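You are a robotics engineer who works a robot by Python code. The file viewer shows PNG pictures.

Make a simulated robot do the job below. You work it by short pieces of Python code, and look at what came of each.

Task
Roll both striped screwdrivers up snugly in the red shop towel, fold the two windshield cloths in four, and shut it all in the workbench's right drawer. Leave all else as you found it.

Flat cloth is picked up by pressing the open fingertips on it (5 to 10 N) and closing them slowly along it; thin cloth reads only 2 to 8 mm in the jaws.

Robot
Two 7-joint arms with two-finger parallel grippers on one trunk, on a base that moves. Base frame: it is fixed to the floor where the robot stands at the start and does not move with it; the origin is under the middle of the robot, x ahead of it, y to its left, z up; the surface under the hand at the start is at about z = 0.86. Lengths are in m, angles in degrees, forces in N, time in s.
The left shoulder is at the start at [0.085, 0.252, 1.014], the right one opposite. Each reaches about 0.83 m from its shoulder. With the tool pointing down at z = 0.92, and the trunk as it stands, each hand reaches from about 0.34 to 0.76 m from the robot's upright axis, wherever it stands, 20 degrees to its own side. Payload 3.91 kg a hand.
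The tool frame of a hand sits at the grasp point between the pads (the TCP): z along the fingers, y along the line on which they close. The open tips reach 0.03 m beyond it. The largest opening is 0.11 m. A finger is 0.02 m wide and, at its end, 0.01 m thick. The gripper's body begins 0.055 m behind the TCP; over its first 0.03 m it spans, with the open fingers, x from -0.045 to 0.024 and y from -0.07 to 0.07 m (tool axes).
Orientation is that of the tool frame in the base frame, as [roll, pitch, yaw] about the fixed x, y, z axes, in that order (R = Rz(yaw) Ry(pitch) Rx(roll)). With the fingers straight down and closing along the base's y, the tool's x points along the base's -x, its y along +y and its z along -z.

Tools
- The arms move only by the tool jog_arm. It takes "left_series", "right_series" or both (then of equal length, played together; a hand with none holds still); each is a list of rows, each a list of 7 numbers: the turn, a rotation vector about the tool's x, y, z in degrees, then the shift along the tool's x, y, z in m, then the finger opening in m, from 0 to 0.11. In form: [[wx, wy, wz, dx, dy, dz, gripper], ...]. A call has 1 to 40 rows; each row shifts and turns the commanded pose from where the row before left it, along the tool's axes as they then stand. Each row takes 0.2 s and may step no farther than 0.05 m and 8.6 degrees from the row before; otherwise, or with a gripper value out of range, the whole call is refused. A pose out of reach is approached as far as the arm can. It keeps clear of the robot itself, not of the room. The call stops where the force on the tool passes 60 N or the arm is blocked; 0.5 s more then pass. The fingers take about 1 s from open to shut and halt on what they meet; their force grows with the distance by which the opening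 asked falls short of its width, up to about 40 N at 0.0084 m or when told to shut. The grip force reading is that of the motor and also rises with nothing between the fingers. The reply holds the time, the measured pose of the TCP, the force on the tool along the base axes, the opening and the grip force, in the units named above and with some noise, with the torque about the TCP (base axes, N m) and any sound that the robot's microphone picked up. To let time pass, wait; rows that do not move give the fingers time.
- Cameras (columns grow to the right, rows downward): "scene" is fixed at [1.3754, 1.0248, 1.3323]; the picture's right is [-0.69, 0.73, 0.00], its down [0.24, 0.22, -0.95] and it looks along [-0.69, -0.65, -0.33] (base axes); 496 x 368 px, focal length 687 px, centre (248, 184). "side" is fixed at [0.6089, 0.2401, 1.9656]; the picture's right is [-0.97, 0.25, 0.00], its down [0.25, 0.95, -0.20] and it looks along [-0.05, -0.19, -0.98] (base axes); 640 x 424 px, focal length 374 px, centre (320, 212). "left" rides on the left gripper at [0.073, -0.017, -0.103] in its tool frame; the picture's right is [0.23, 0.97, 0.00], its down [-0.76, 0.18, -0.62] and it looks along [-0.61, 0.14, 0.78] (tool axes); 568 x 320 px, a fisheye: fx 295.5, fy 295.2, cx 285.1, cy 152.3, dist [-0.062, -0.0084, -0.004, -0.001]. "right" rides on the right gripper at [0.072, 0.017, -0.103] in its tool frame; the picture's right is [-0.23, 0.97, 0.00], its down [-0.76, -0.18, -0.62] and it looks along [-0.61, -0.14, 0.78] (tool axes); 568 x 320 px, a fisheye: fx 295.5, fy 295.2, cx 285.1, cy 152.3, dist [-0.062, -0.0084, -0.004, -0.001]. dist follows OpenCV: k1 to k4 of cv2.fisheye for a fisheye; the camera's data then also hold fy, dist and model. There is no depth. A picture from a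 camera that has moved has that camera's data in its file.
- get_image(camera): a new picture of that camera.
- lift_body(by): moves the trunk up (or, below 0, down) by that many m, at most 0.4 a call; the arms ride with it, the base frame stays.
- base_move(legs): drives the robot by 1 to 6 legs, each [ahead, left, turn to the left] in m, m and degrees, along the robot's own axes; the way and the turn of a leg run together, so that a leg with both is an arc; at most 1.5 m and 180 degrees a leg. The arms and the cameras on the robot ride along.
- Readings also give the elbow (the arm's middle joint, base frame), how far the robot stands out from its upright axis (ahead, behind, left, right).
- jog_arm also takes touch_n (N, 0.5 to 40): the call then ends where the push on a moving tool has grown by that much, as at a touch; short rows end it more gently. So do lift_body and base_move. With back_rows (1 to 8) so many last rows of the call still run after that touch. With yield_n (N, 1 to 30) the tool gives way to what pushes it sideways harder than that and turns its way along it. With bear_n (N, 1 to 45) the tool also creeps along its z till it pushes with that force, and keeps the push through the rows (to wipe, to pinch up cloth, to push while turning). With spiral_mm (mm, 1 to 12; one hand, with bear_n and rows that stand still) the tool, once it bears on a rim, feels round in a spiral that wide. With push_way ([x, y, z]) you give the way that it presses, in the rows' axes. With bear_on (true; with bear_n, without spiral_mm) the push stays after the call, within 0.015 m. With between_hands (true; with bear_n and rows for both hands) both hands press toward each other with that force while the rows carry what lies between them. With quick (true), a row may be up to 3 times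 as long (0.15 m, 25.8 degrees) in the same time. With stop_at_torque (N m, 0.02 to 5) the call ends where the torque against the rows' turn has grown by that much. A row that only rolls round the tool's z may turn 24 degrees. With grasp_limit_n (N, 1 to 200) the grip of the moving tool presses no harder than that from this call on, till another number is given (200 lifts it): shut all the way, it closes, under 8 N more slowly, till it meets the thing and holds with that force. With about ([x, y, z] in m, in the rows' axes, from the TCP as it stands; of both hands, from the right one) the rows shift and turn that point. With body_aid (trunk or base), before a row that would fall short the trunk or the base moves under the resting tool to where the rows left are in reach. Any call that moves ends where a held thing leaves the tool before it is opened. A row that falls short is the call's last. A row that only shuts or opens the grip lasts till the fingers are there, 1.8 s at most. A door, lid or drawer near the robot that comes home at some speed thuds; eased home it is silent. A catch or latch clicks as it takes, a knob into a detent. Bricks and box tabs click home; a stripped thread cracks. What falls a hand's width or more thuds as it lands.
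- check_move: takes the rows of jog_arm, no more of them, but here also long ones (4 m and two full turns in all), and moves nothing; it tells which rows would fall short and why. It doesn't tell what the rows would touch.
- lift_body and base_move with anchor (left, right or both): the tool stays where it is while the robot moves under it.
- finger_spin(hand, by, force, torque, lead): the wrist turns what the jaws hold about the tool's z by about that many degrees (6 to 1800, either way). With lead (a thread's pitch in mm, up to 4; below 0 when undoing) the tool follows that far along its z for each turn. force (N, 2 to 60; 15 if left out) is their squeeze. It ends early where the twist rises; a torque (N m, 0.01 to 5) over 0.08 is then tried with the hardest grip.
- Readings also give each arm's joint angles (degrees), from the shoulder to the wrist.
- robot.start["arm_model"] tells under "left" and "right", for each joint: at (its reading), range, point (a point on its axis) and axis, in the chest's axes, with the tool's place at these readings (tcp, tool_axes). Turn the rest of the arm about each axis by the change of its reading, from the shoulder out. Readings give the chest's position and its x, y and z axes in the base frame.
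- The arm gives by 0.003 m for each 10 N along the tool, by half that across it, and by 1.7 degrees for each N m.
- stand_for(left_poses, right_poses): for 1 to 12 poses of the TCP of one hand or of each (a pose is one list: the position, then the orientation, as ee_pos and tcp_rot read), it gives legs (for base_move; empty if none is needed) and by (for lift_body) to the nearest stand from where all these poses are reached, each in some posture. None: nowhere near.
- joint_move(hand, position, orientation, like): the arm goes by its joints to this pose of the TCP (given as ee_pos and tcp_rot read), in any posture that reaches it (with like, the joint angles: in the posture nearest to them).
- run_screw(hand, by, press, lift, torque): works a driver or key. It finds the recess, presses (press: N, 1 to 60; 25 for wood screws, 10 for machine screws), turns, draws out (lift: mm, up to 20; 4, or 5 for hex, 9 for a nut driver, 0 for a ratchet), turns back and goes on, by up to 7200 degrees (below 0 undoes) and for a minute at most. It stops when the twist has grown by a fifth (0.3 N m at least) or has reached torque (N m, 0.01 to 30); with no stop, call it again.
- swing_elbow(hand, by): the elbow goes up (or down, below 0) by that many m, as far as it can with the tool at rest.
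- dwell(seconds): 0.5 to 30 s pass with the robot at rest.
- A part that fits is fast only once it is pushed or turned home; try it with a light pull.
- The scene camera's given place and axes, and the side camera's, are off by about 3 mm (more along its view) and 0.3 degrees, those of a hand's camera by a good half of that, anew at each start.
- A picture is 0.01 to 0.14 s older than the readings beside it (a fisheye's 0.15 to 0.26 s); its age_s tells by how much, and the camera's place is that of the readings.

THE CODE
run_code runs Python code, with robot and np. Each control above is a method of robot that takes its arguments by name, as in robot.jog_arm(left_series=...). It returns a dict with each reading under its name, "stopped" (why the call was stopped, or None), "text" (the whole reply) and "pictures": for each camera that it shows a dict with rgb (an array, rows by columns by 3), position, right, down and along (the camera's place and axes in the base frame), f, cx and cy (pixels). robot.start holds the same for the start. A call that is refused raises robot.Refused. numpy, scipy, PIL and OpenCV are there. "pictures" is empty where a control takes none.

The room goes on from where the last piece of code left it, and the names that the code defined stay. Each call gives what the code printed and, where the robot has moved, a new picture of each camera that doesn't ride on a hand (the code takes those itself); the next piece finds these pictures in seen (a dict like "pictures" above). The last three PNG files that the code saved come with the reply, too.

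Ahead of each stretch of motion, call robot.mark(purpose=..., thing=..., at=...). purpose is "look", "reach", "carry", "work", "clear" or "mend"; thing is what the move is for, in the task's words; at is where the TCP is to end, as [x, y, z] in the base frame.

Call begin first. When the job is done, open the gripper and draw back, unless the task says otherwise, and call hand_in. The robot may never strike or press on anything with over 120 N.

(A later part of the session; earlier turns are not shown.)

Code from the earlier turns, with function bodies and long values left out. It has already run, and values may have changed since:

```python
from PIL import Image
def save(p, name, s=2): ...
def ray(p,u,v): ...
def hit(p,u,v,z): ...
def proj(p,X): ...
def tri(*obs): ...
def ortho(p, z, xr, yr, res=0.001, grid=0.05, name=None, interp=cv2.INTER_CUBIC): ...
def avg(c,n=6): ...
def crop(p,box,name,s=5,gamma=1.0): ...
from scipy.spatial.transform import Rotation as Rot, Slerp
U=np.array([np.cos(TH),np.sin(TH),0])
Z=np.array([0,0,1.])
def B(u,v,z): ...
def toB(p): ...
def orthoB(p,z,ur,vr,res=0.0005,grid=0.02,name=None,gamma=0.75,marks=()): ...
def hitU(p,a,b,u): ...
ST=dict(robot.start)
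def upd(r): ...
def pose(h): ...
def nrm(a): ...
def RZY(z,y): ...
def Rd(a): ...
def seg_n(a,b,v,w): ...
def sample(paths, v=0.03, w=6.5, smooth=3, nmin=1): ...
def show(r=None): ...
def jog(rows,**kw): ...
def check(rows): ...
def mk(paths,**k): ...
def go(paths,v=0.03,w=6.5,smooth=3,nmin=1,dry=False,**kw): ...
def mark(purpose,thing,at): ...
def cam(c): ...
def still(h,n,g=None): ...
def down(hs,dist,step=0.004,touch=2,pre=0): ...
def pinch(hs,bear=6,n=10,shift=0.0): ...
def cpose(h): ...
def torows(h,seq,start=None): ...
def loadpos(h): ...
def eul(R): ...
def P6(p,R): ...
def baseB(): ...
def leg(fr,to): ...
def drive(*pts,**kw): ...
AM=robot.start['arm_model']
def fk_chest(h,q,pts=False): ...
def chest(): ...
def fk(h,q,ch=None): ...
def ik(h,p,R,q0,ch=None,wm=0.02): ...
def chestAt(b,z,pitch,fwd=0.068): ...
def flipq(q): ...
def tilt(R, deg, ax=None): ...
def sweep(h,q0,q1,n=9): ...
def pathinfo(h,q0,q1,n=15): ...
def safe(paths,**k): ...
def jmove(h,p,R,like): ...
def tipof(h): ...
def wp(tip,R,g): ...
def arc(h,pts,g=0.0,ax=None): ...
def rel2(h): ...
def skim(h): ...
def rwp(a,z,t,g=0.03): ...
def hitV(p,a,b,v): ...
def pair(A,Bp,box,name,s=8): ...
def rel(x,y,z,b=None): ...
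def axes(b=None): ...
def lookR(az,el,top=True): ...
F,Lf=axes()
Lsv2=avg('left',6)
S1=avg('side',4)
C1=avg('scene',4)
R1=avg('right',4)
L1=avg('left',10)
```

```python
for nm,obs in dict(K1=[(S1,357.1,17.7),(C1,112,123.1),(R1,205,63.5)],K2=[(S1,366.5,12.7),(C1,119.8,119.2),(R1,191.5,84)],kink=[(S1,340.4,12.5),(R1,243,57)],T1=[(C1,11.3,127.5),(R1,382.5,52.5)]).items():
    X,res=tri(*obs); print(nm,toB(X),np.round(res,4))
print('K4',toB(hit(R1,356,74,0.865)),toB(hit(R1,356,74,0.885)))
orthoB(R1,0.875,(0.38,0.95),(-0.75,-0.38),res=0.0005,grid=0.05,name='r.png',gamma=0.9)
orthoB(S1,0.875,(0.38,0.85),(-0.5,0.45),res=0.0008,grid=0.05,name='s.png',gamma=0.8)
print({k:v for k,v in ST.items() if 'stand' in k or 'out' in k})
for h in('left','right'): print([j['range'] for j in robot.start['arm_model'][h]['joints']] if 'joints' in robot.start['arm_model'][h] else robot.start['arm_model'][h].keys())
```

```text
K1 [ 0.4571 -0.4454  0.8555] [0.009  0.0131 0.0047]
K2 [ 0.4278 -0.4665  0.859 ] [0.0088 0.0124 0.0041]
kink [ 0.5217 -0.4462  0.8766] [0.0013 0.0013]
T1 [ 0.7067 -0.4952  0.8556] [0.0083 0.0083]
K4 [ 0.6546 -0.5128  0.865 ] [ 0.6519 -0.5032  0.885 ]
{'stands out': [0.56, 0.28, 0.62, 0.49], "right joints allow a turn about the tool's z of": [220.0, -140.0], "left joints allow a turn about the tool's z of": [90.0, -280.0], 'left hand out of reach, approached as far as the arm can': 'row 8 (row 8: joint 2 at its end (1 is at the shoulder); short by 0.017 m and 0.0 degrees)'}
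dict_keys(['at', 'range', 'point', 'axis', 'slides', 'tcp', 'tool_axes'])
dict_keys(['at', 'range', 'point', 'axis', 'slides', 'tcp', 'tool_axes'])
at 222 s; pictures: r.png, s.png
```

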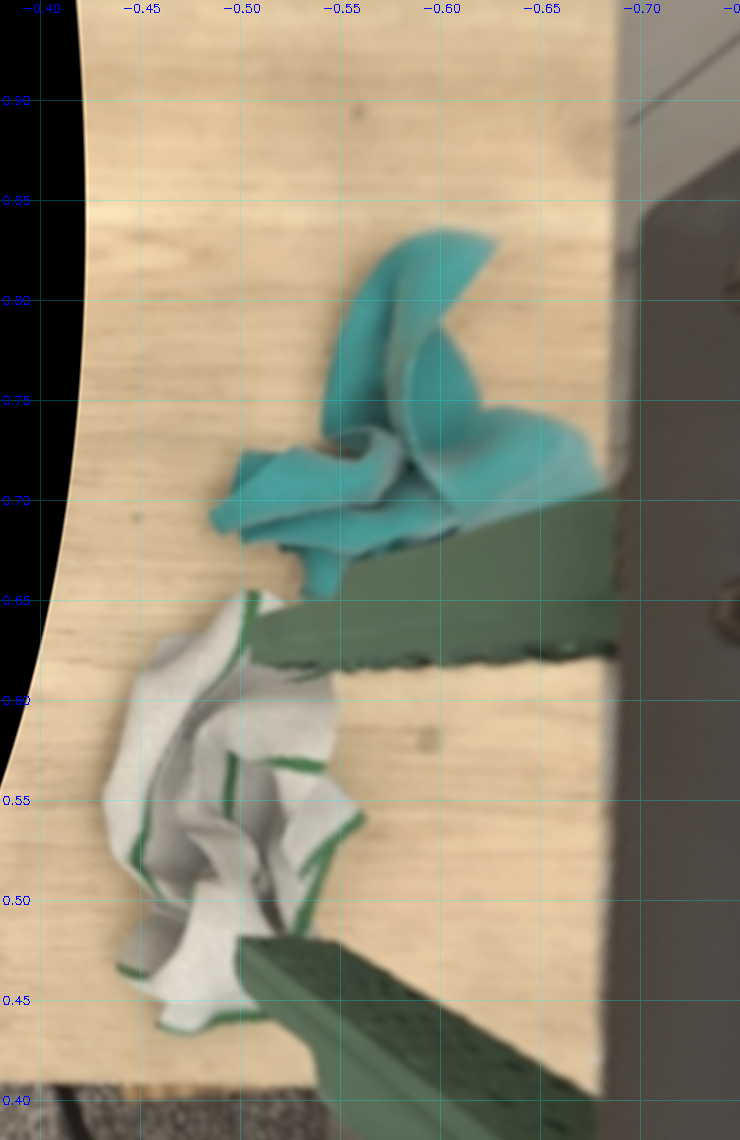

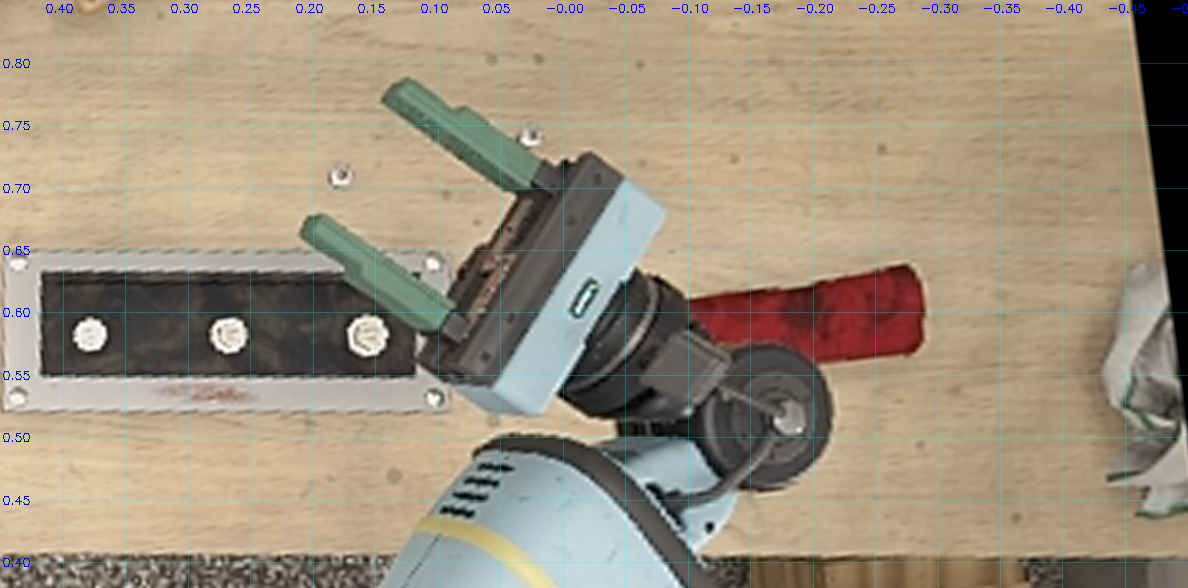

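```python
mark('reach','rolled red shop towel (to slide it aside) and white windshield cloth',B(0.578,-0.143,0.95))
pl=[(B(0.56,0.02,1.16),Slerp([0,1],Rot.concatenate([pose('left')[1],Rd(5)]))(0.7),0.075),(B(0.578,-0.143,0.965),Rd(5),0.086)]
pr=[(B(0.52,-0.45,1.07),Rd(60),0.08),(B(0.475,-0.475,1.0),Rd(90),0.09)]
r=safe({'left':pl,'right':pr},v=0.035,w=7.5)
if r:
    L1=avg('left',4); R1=avg('right',8); save(L1,'l.png',2); save(R1,'r.png',2.5)
```

```text
left B [ 0.5782 -0.1428  0.9648] z [-0. -0. -1.] y [ 1.    0.09 -0.  ] F [-0.   0.1  0.6] op 0.0865 gf 0.1 q [111.4, 22.0, -110.2, 92.8, 95.1, -71.9, -13.2]
right B [ 0.4762 -0.475   1.    ] z [ 0. -0. -1.] y [-0.  1. -0.] F [0.1 0.3 0.4] op 0.0888 gf 0.0 q [116.7, 55.0, -110.0, 121.3, -90.2, 77.5, -117.8]
t 227.2 base B [ 0.0922 -0.2047] head -2.8 chest [ 0.1046 -0.2078  1.2305] stopped None
at 227 s; pictures: scene, side, l.png, r.png
```

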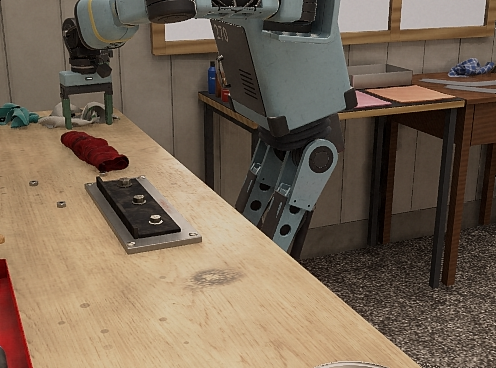

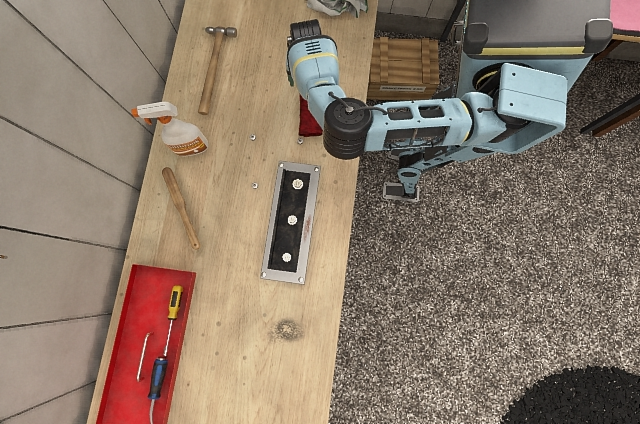

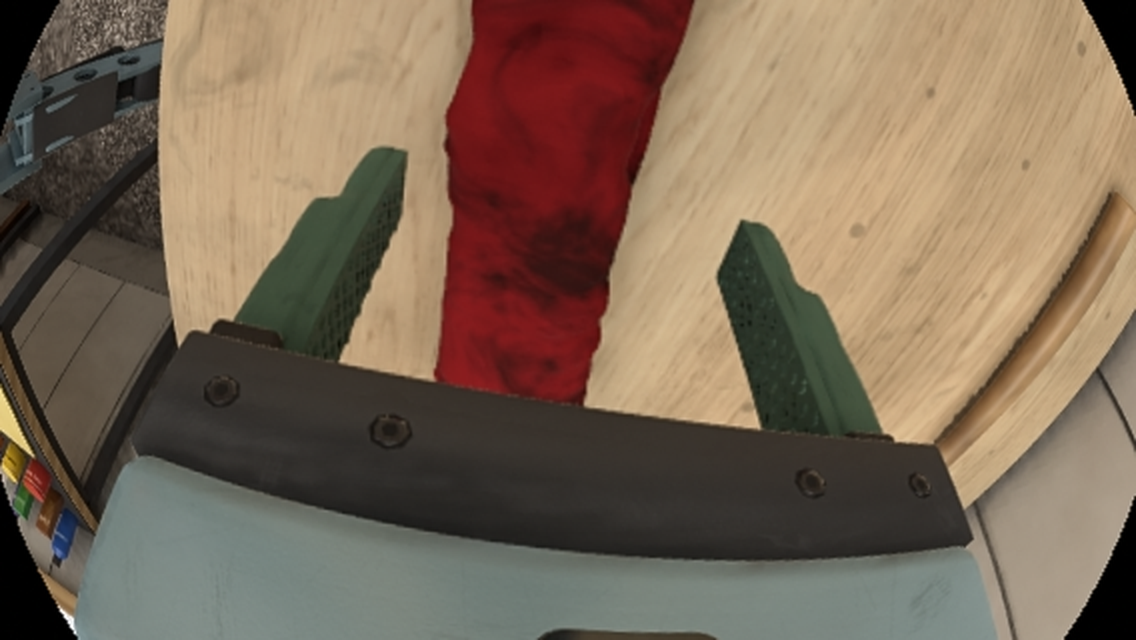

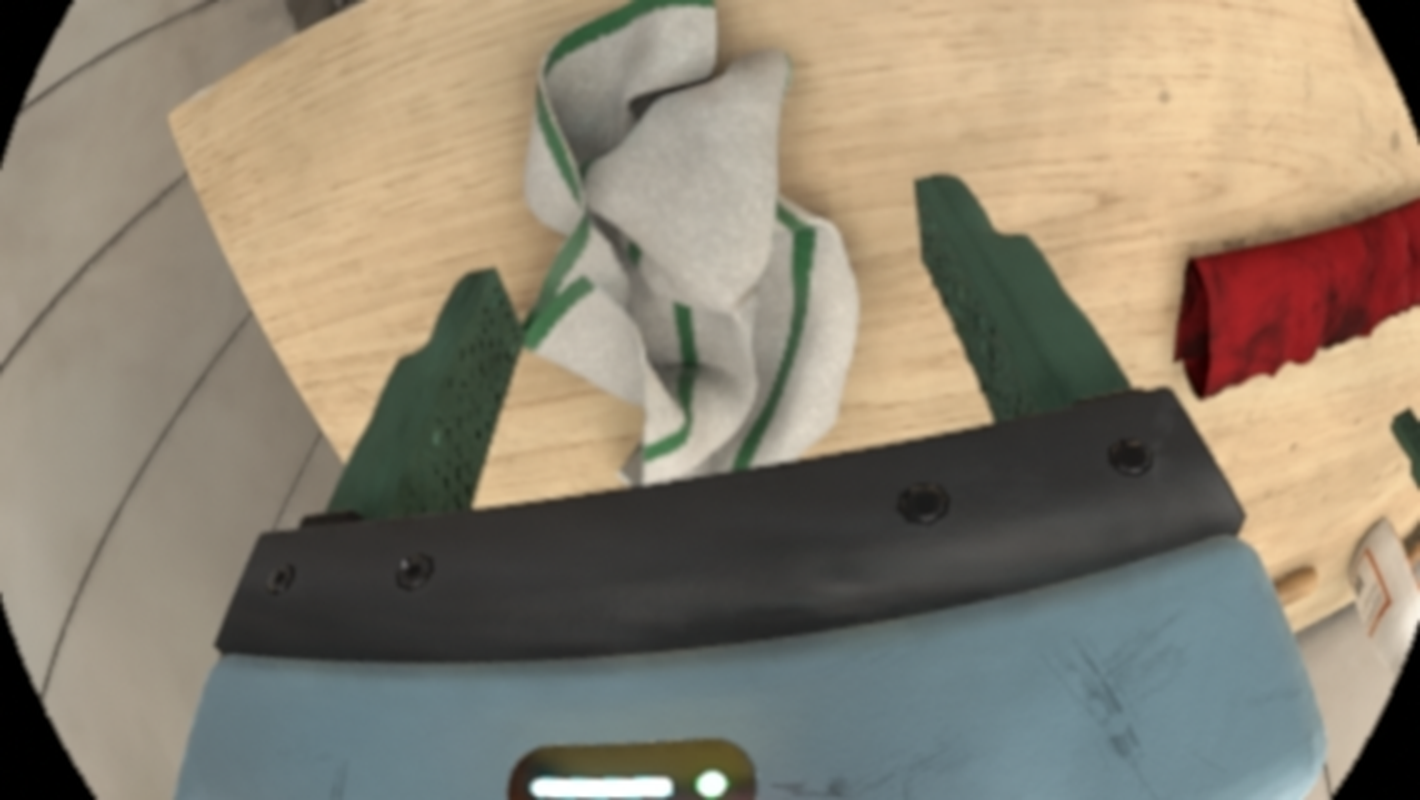

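```python
Rw1=R1
orthoB(L1,0.876,(0.50,0.66),(-0.28,-0.08),res=0.0003,grid=0.02,name='l.png',gamma=0.7,marks=[(0.578,-0.143)])
orthoB(R1,0.862,(0.41,0.62),(-0.60,-0.40),res=0.00025,grid=0.02,name='r.png',gamma=1.0)
print(toB(hit(R1,316,23.2,0.862)), toB(hit(R1,286,1,0.865)))
print(np.array(AM['right']['range']).T)
```

```text
[ 0.4642 -0.4451  0.862 ] [ 0.4396 -0.4648  0.865 ]
[[ -66.  -23. -147.    2. -164. -115. -172.]
 [ 170.  147.  147.  144.  164.  115.  172.]]
at 227 s; pictures: l.png, r.png
```

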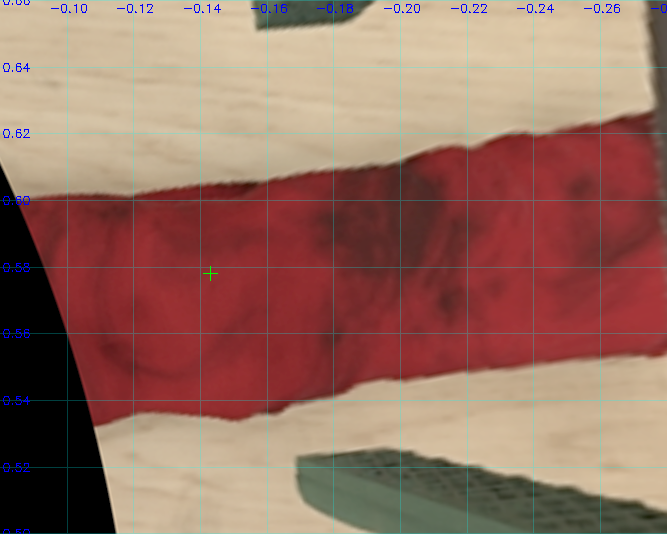

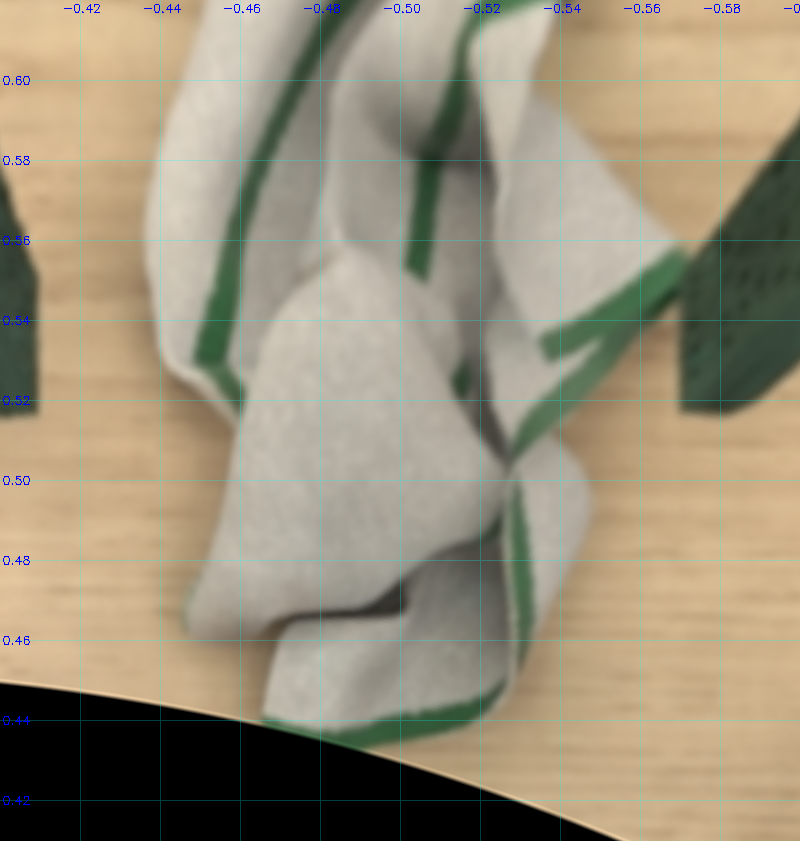

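```python
mark('reach','rolled red shop towel',B(0.571,-0.143,0.897))
r=safe({'left':[(B(0.571,-0.143,0.935),Rd(6),0.086),(B(0.571,-0.143,0.897),Rd(6),0.086)]},v=0.014,smooth=2)
r=jog({'left':still('left',1,0.03)},grasp_limit_n=22); show(r)
L1=avg('left',3); save(L1,'l.png',2)
```

```text
left B [ 0.5713 -0.143   0.897 ] z [ 0. -0. -1.] y [0.99 0.11 0.  ] F [0.  0.2 0.7] op 0.0865 gf 0.0 q [105.1, 20.4, -114.1, 90.7, 89.3, -65.5, -10.5]
right B [ 0.4761 -0.4748  1.    ] z [ 0. -0. -1.] y [-0.  1. -0.] F [0.2 0.3 0.2] op 0.0888 gf 0.1 q [116.5, 54.9, -110.1, 121.2, -90.2, 77.4, -117.8]
t 228.8 base B [ 0.0922 -0.2047] head -2.8 chest [ 0.1042 -0.2074  1.231 ] stopped None
left B [ 0.5714 -0.1431  0.8971] z [ 0. -0. -1.] y [0.99 0.11 0.  ] F [0.3 0.  0.9] op 0.0479 gf 19.5 q [105.1, 20.3, -114.1, 90.7, 89.4, -65.6, -10.5]
right B [ 0.4761 -0.4749  0.9999] z [ 0. -0. -1.] y [-0.  1. -0.] F [0.1 0.4 0.2] op 0.0888 gf 0.0 q [116.5, 54.9, -110.1, 121.2, -90.2, 77.4, -117.8]
t 230.9 base B [ 0.0922 -0.2047] head -2.8 chest [ 0.1042 -0.2074  1.231 ] stopped None
at 231 s; pictures: scene, side, l.png
```

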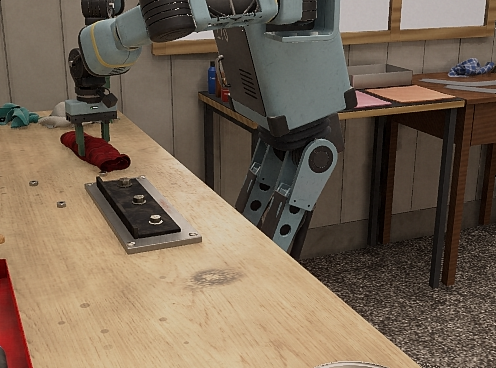

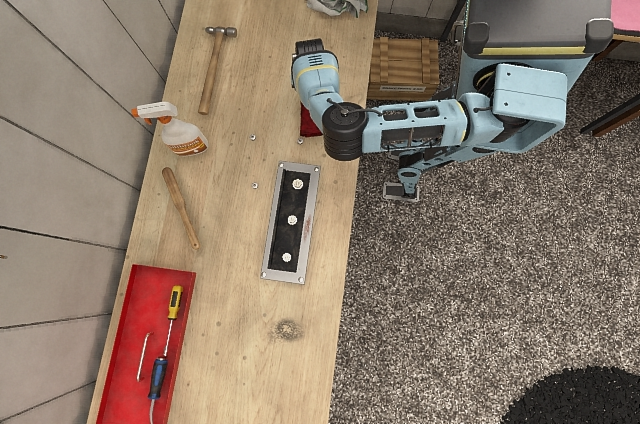

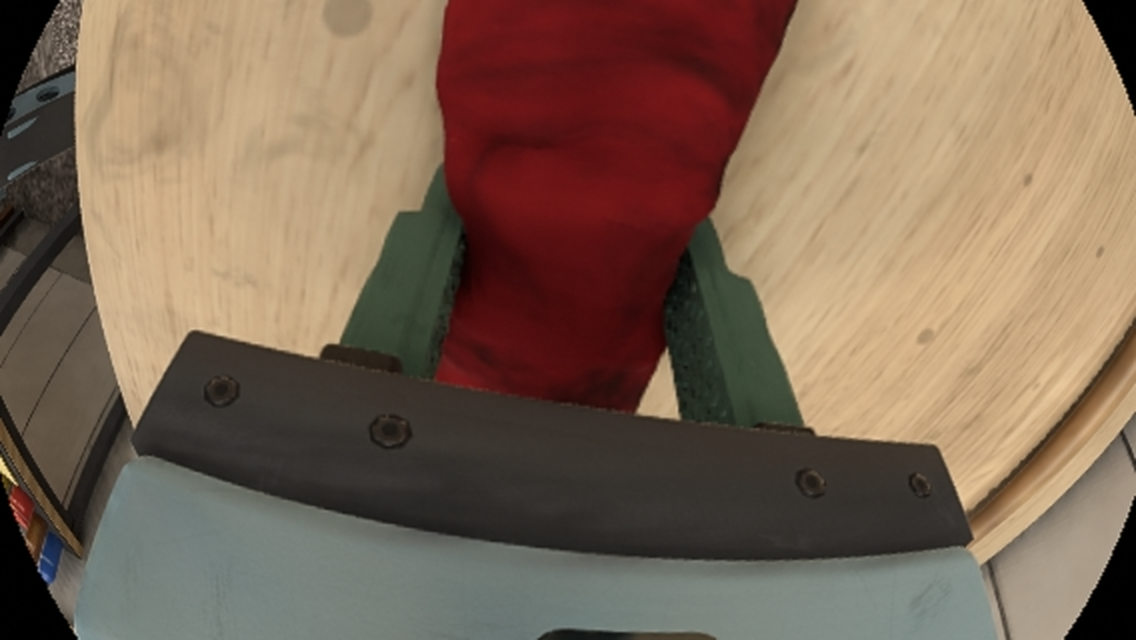

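```python
mark('carry','rolled red shop towel (slid aside to clear the folding area)',B(0.456,0.19,0.898))
pl=[(B(0.515,-0.143,0.898),Rd(4),0.03),(B(0.462,-0.085,0.898),Rd(0),0.03),(B(0.456,0.05,0.898),Rd(-1),0.03),(B(0.456,0.19,0.898),Rd(-1),0.03)]
pr=[(B(0.472,-0.477,0.997),Rd(65),0.08),(B(0.465,-0.48,0.99),Rd(30),0.07),(B(0.455,-0.485,0.975),Rd(-30),0.05),(B(0.447,-0.488,0.955),Rd(-90),0.034)]
r=safe({'left':pl,'right':pr},v=0.018,w=7.5)
if r:
    L1=avg('left',3); R1=avg('right',8); save(L1,'l.png',1.5); save(R1,'r.png',2.5)
```

```text
left B [0.4565 0.1897 0.8998] z [ 0.    0.01 -1.  ] y [ 1.   -0.02  0.  ] F [ 0.1  0.1 -1.1] op 0.0479 gf 19.1 q [109.2, 80.1, -120.2, 118.9, 76.9, -66.9, -47.1]
right B [ 0.4472 -0.4875  0.9546] z [ 0.    0.01 -1.  ] y [-0.   -1.   -0.01] F [-0.2  0.2  0.3] op 0.0347 gf 0.0 q [108.3, 59.5, -109.6, 125.5, -98.6, 75.1, 64.2]
t 236.8 base B [ 0.0922 -0.2047] head -2.8 chest [ 0.104  -0.2073  1.2313] stopped None
at 237 s; pictures: scene, side, l.png, r.png
```

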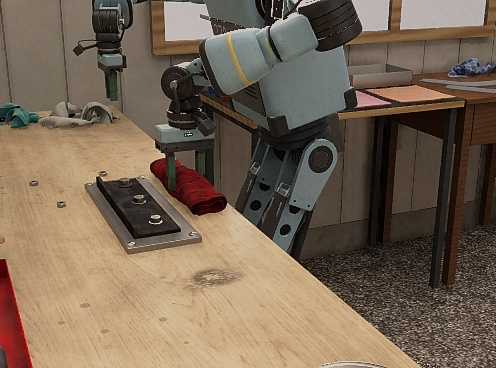

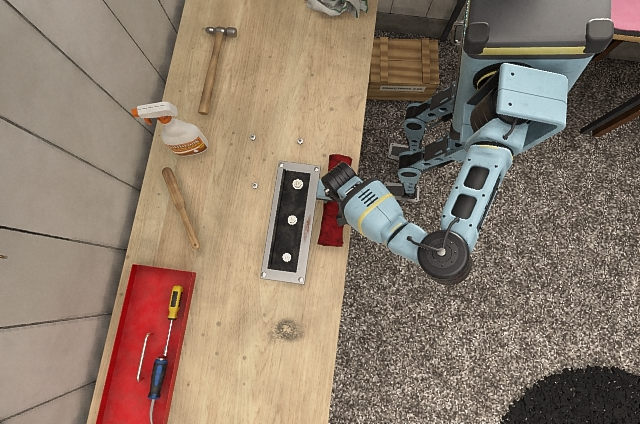

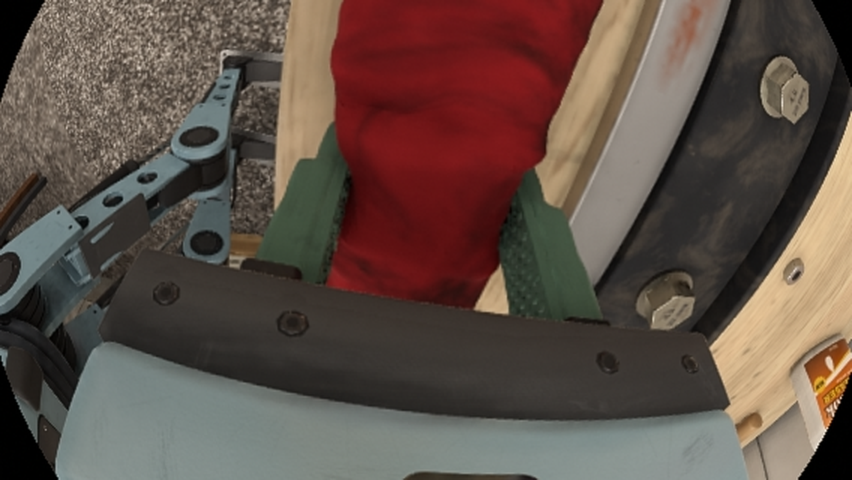

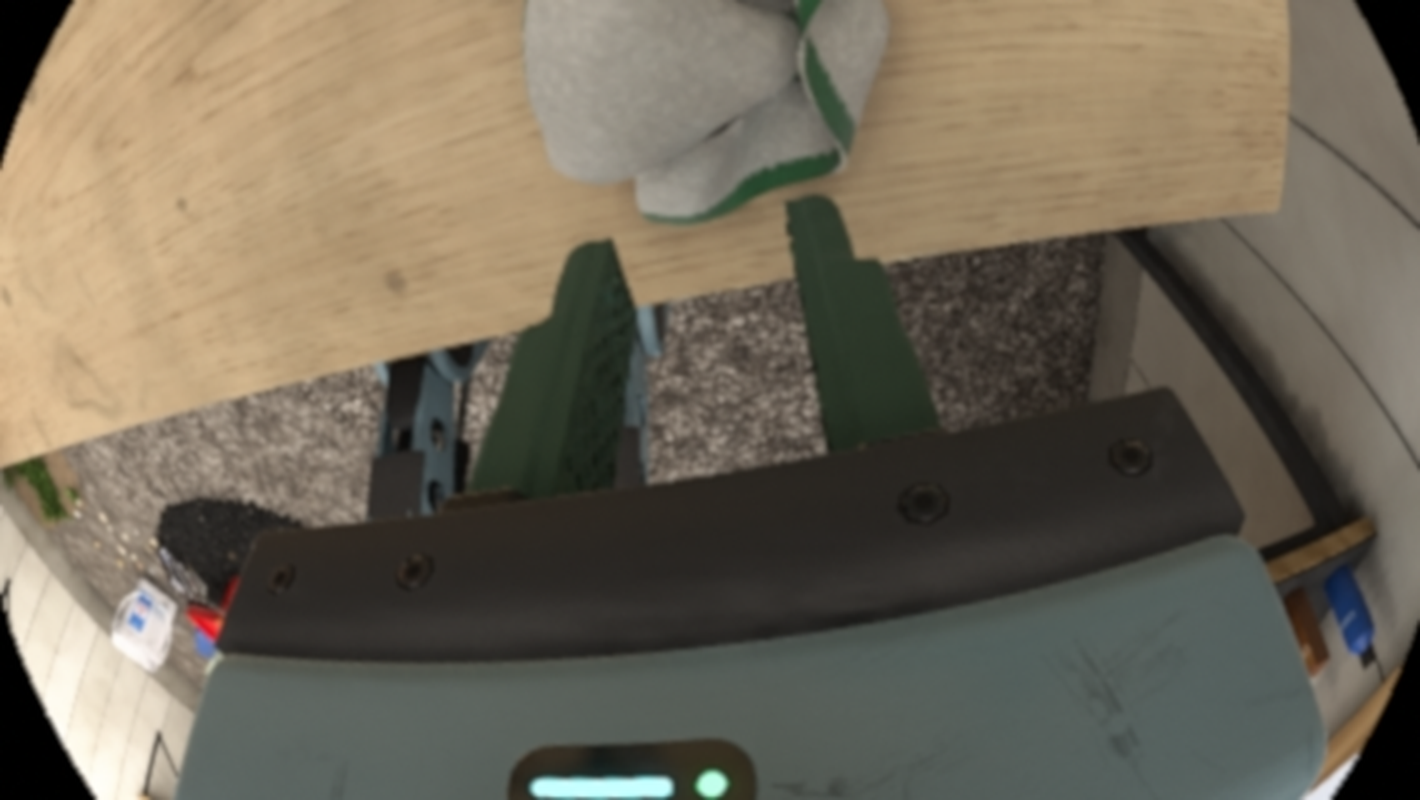

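```python
Rw2=R1
for nm,obs in dict(K2=[(Rw1,286,1.2),(Rw2,256.8,86)],kink=[(Rw1,218,25),(Rw2,336,66)],hole=[(Rw1,253,42),(Rw2,293,49)],x=[(Rw1,234,80),(Rw2,321,16)]).items():
    X,res=tri(*obs); print(nm,toB(X),np.round(res,4))
orthoB(R1,0.868,(0.41,0.52),(-0.56,-0.42),res=0.0002,grid=0.01,name='r.png',gamma=1.0)
```

```text
K2 [ 0.4387 -0.4641  0.8731] [0.0005 0.0005]
kink [ 0.4433 -0.5197  0.8772] [0.0005 0.0005]
hole [ 0.4632 -0.4953  0.8848] [0.0007 0.0007]
x [ 0.4844 -0.5148  0.9007] [0.0005 0.0005]
at 237 s; pictures: r.png
```

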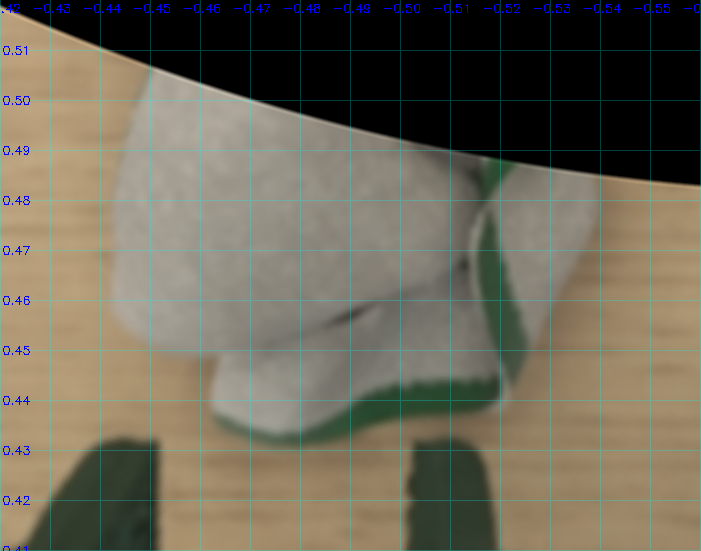

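```python
for px in [(600,130),(575,200),(625,70)]:
    print(toB(hit(L1,px[0]/1.5,px[1]/1.5,0.868)))
crop(L1,(320,0,480,200),'l.png',4)
```

```text
[0.5141 0.2135 0.868 ]
[0.5162 0.1825 0.868 ]
[0.5147 0.2383 0.868 ]
at 237 s; pictures: l.png
```

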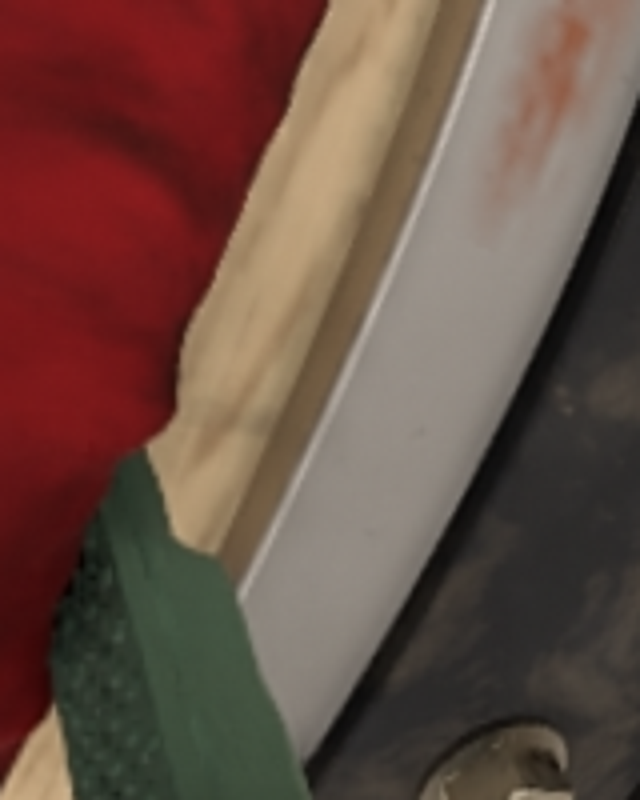

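```python
mark('clear','rolled red shop towel',B(0.456,0.19,0.97))
r=jog({'left':still('left',1,0.078)},grasp_limit_n=200)
mark('reach','white windshield cloth, front corner',B(0.447,-0.4865,0.894))
r=safe({'left':[(B(0.456,0.19,0.96),Rd(-1),0.078),(B(0.48,0.10,1.03),Rd(0),0.06)],
        'right':[(B(0.447,-0.4865,0.925),Rd(-90),0.031),(B(0.447,-0.4865,0.903),Rd(-90),0.031)]},v=0.028,smooth=3)
r=down(['right'],0.016,0.002,2)
R1=avg('right',4); save(R1,'r.png',2)
```

```text
left B [0.4807 0.1008 1.0299] z [-0. -0. -1.] y [ 1.  0. -0.] F [0.1 0.3 0.7] op 0.0597 gf 0.0 q [121.6, 69.9, -109.7, 124.8, 92.2, -83.4, -33.2]
right B [ 0.4472 -0.4869  0.9036] z [-0. -0. -1.] y [-0. -1.  0.] F [-0.   0.3  0.2] op 0.0317 gf 0.0 q [103.5, 57.0, -113.2, 122.3, -104.6, 70.1, 65.4]
t 239.7 base B [ 0.0922 -0.2047] head -2.8 chest [ 0.1044 -0.2075  1.2306] stopped None
left B [0.4805 0.1011 1.0295] z [-0. -0. -1.] y [ 1.  0. -0.] F [-0.   0.1  0.5] op 0.0597 gf 0.0 q [121.6, 70.0, -109.7, 124.7, 92.2, -83.3, -33.3]
right B [ 0.4466 -0.4866  0.8927] z [-0.   -0.01 -1.  ] y [-0.   -1.    0.01] F [0.1 0.4 1.2] op 0.0317 gf 0.0 q [102.0, 56.4, -113.5, 121.4, -106.0, 69.2, 65.6]
t 241.7 base B [ 0.0922 -0.2047] head -2.8 chest [ 0.1044 -0.2074  1.2305] stopped stopped in row 7 (right hand): the force on the tool changed by as much as was asked; the commanded pose now lies on the row's line, as far along as the tool got
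at 242 s; pictures: scene, side, r.png
```

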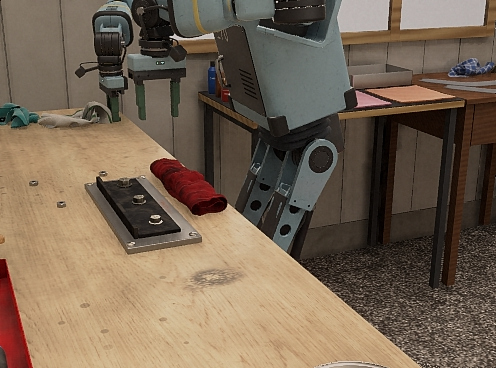

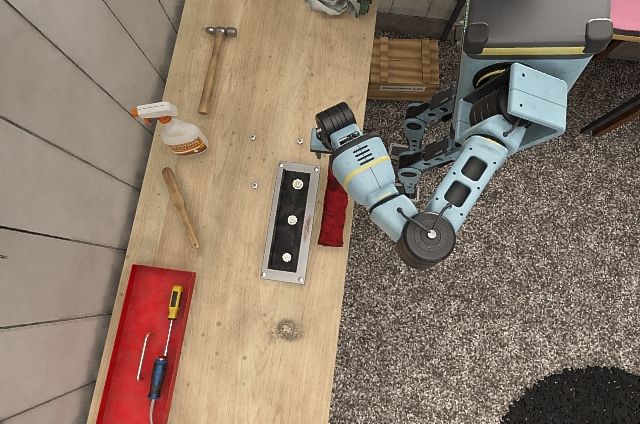

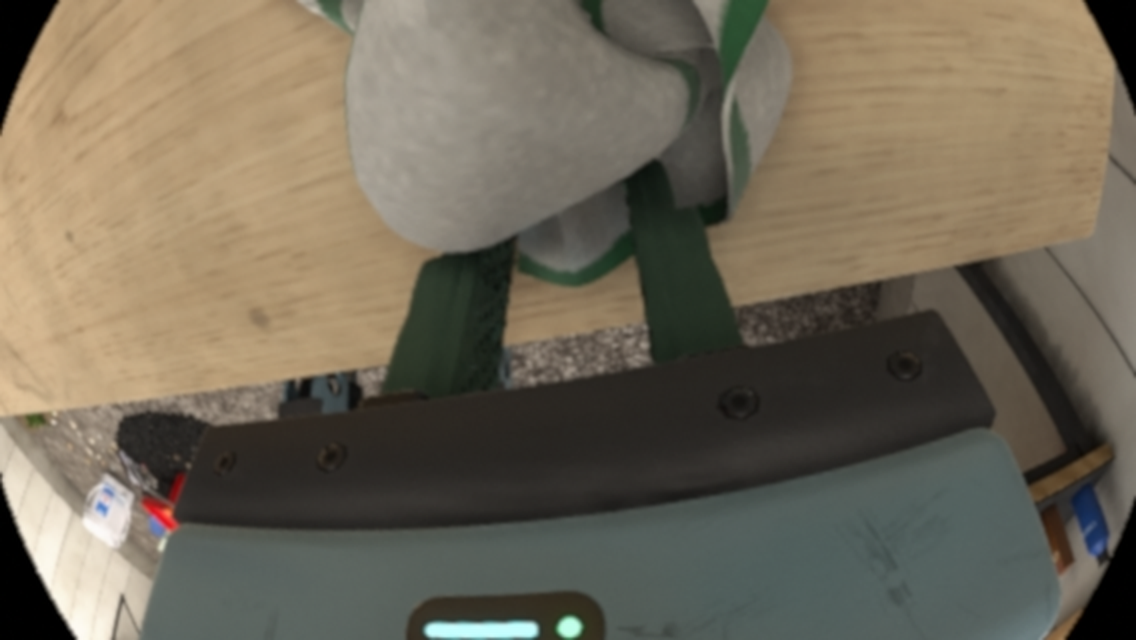

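```python
mark('work','white windshield cloth (pinch the corner)',B(0.447,-0.499,0.893))
r=jog({'right':still('right',3)},bear_n=7)
r=pinch(['right'],7,8,shift=0.013)
mark('carry','white windshield cloth (lift by the corner)',B(0.46,-0.49,0.99))
r=safe({'right':[(B(0.45,-0.499,0.93),Rd(-88),0.0),(B(0.465,-0.485,0.99),Rd(-75),0.0)]},v=0.02)
R1=avg('right',4); save(R1,'r.png',2)
C1=avg('scene',3); crop(C1,(0,40,200,160),'c.png',5,0.8)
```

```text
left B [0.4804 0.1014 1.0296] z [-0. -0. -1.] y [ 1.  0. -0.] F [-0.1  0.2  0.4] op 0.0597 gf 0.1 q [121.6, 70.0, -109.7, 124.7, 92.2, -83.3, -33.3]
right B [ 0.4472 -0.4983  0.8925] z [ 0. -0. -1.] y [-0. -1. -0.] F [-0.9  2.   7.3] op 0.0026 gf 39.9 q [101.9, 58.5, -113.4, 121.3, -106.3, 68.6, 63.6]
t 244.8 base B [ 0.0922 -0.2047] head -2.8 chest [ 0.104  -0.207   1.2306] stopped None
left B [0.4807 0.1008 1.0296] z [-0. -0. -1.] y [ 1.  0. -0.] F [-0.2  0.2  0.6] op 0.0597 gf 0.2 q [121.4, 69.9, -109.8, 124.7, 92.2, -83.2, -33.3]
right B [ 0.4649 -0.4859  0.9894] z [-0. -0. -1.] y [ 0.26 -0.97  0.  ] F [-0.1  0.3  0.2] op 0.0026 gf 39.8 q [112.5, 58.0, -107.5, 123.1, -93.0, 78.7, 47.2]
t 246.8 base B [ 0.0922 -0.2047] head -2.8 chest [ 0.1041 -0.2074  1.2312] stopped None
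at 247 s; pictures: scene, side, r.png, c.png
```

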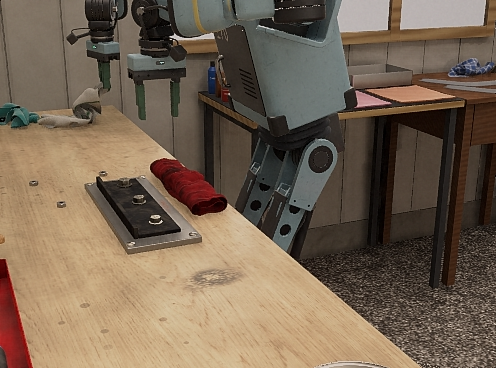

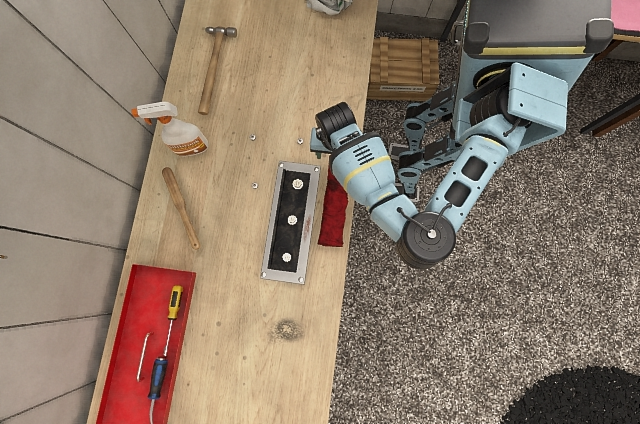

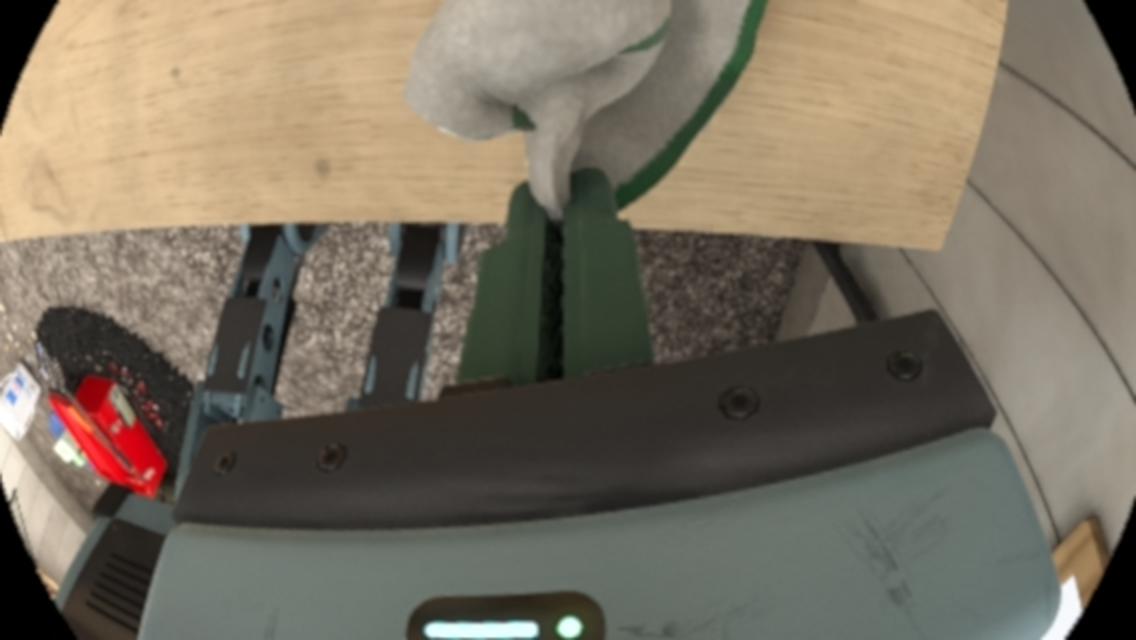

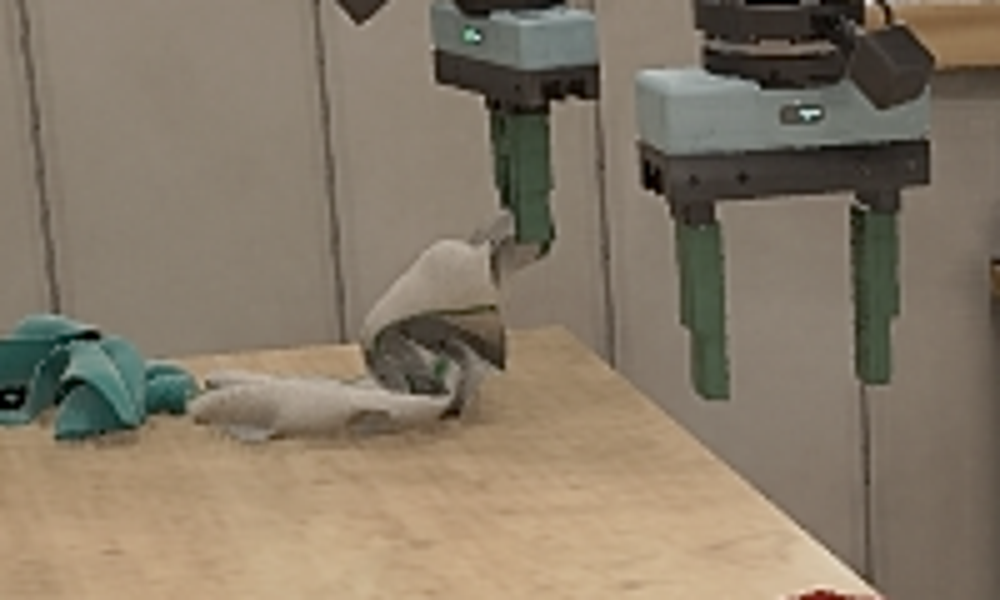

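```python
def lean(R,deg): return Rot.from_rotvec(U*np.radians(deg))*R   # + : fingers point to the left
pr=[(B(0.50,-0.46,1.13),Rd(-55),0.0),(B(0.54,-0.38,1.28),Rd(-25),0.0)]
pl=[(B(0.49,0.06,1.06),lean(Rd(0),-28),0.06),(B(0.50,0.0,1.08),lean(Rd(0),-55),0.06)]
mark('carry','white windshield cloth (let it hang)',B(0.54,-0.38,1.28))
r=safe({'left':pl,'right':pr},v=0.025)
if r:
    R1=avg('right',4); save(R1,'r.png',2); L1=avg('left',4); save(L1,'l.png',2)
    C1=avg('scene',3); crop(C1,(0,0,200,160),'c.png',5,0.8); S1=avg('side',3)
```

```text
left B [0.4997 0.0005 1.0804] z [ 0.   -0.82 -0.57] y [1. 0. 0.] F [-0.1  0.2  0.4] op 0.0597 gf 0.0 q [107.1, 75.5, -98.4, 117.9, 135.7, -50.0, -65.7]
right B [ 0.5404 -0.38    1.2806] z [-0.01  0.   -1.  ] y [ 0.91 -0.42 -0.01] F [-0.1  0.4 -0.1] op 0.003 gf 40.0 q [136.5, 30.5, -91.6, 88.3, -62.9, 104.6, -6.9]
t 250.6 base B [ 0.0922 -0.2048] head -2.8 chest [ 0.1044 -0.2077  1.2305] stopped None
at 254 s; pictures: scene, side, r.png, l.png, c.png
```

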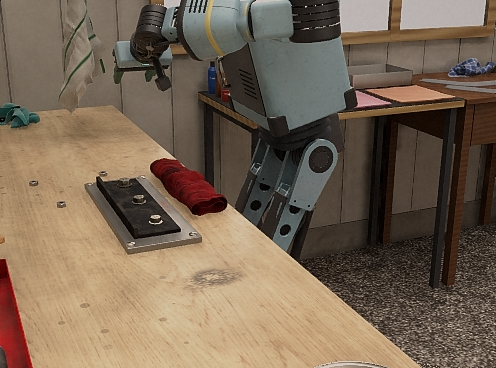

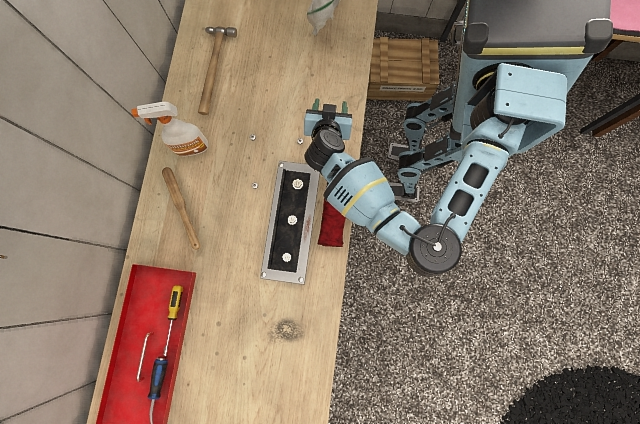

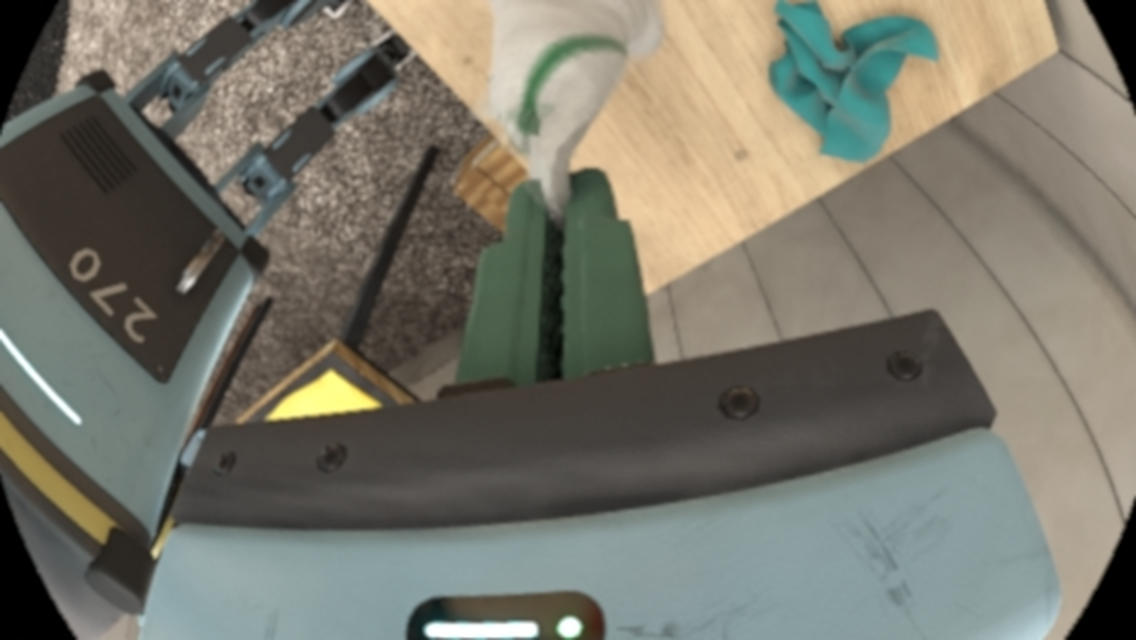

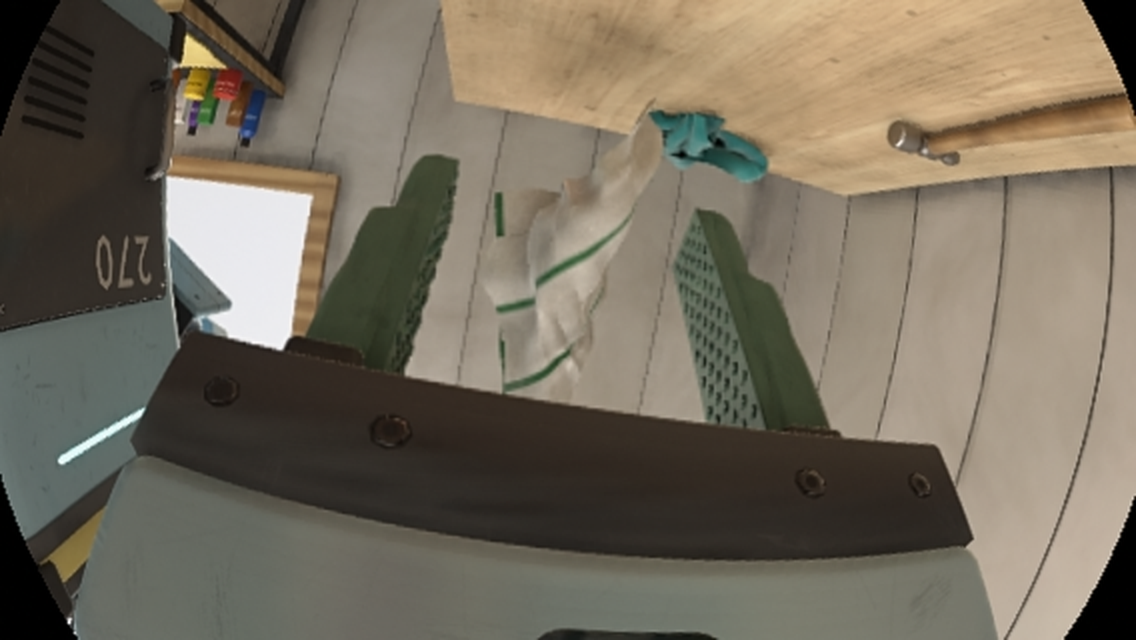

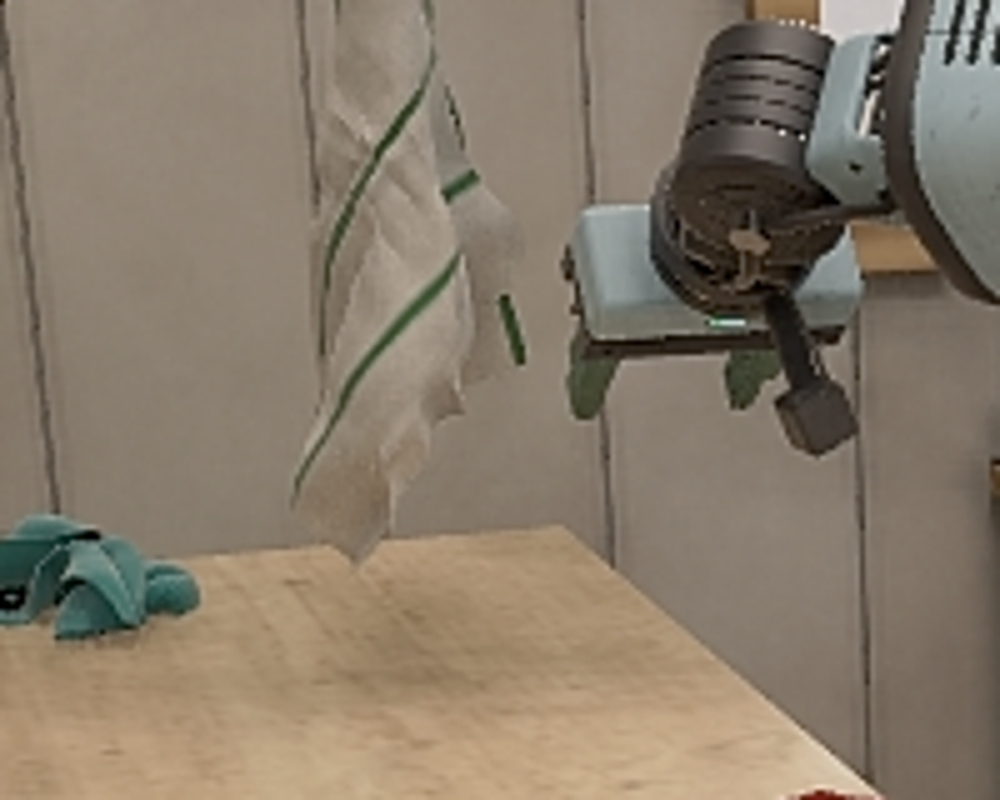

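```python
L1=avg('left',8); C1=avg('scene',8); S1=avg('side',8); R1=avg('right',6)
a=np.asarray(L1['rgb'])[40:215,220:350]
Image.fromarray(a).resize((130*6,175*6),Image.BICUBIC).save('l.png')
crop(C1,(45,0,120,120),'c.png',8,0.8); crop(S1,(290,0,350,45),'s.png',14,0.9)
for nm,obs in dict(side=[(L1,249,96.5),(C1,104.2,72.4)],bot=[(L1,327,50),(C1,72,113)],st=[(L1,249,155),(C1,95.6,35.6)]).items():
    X,res=tri(*obs); print(nm,toB(X),np.round(res,4))
```

```text
side [ 0.4772 -0.3488  1.0217] [0.004 0.004]
bot [ 0.5794 -0.3077  0.9293] [0.0032 0.0032]
st [ 0.4945 -0.3421  1.1168] [0.0015 0.0015]
at 254 s; pictures: l.png, c.png, s.png
```

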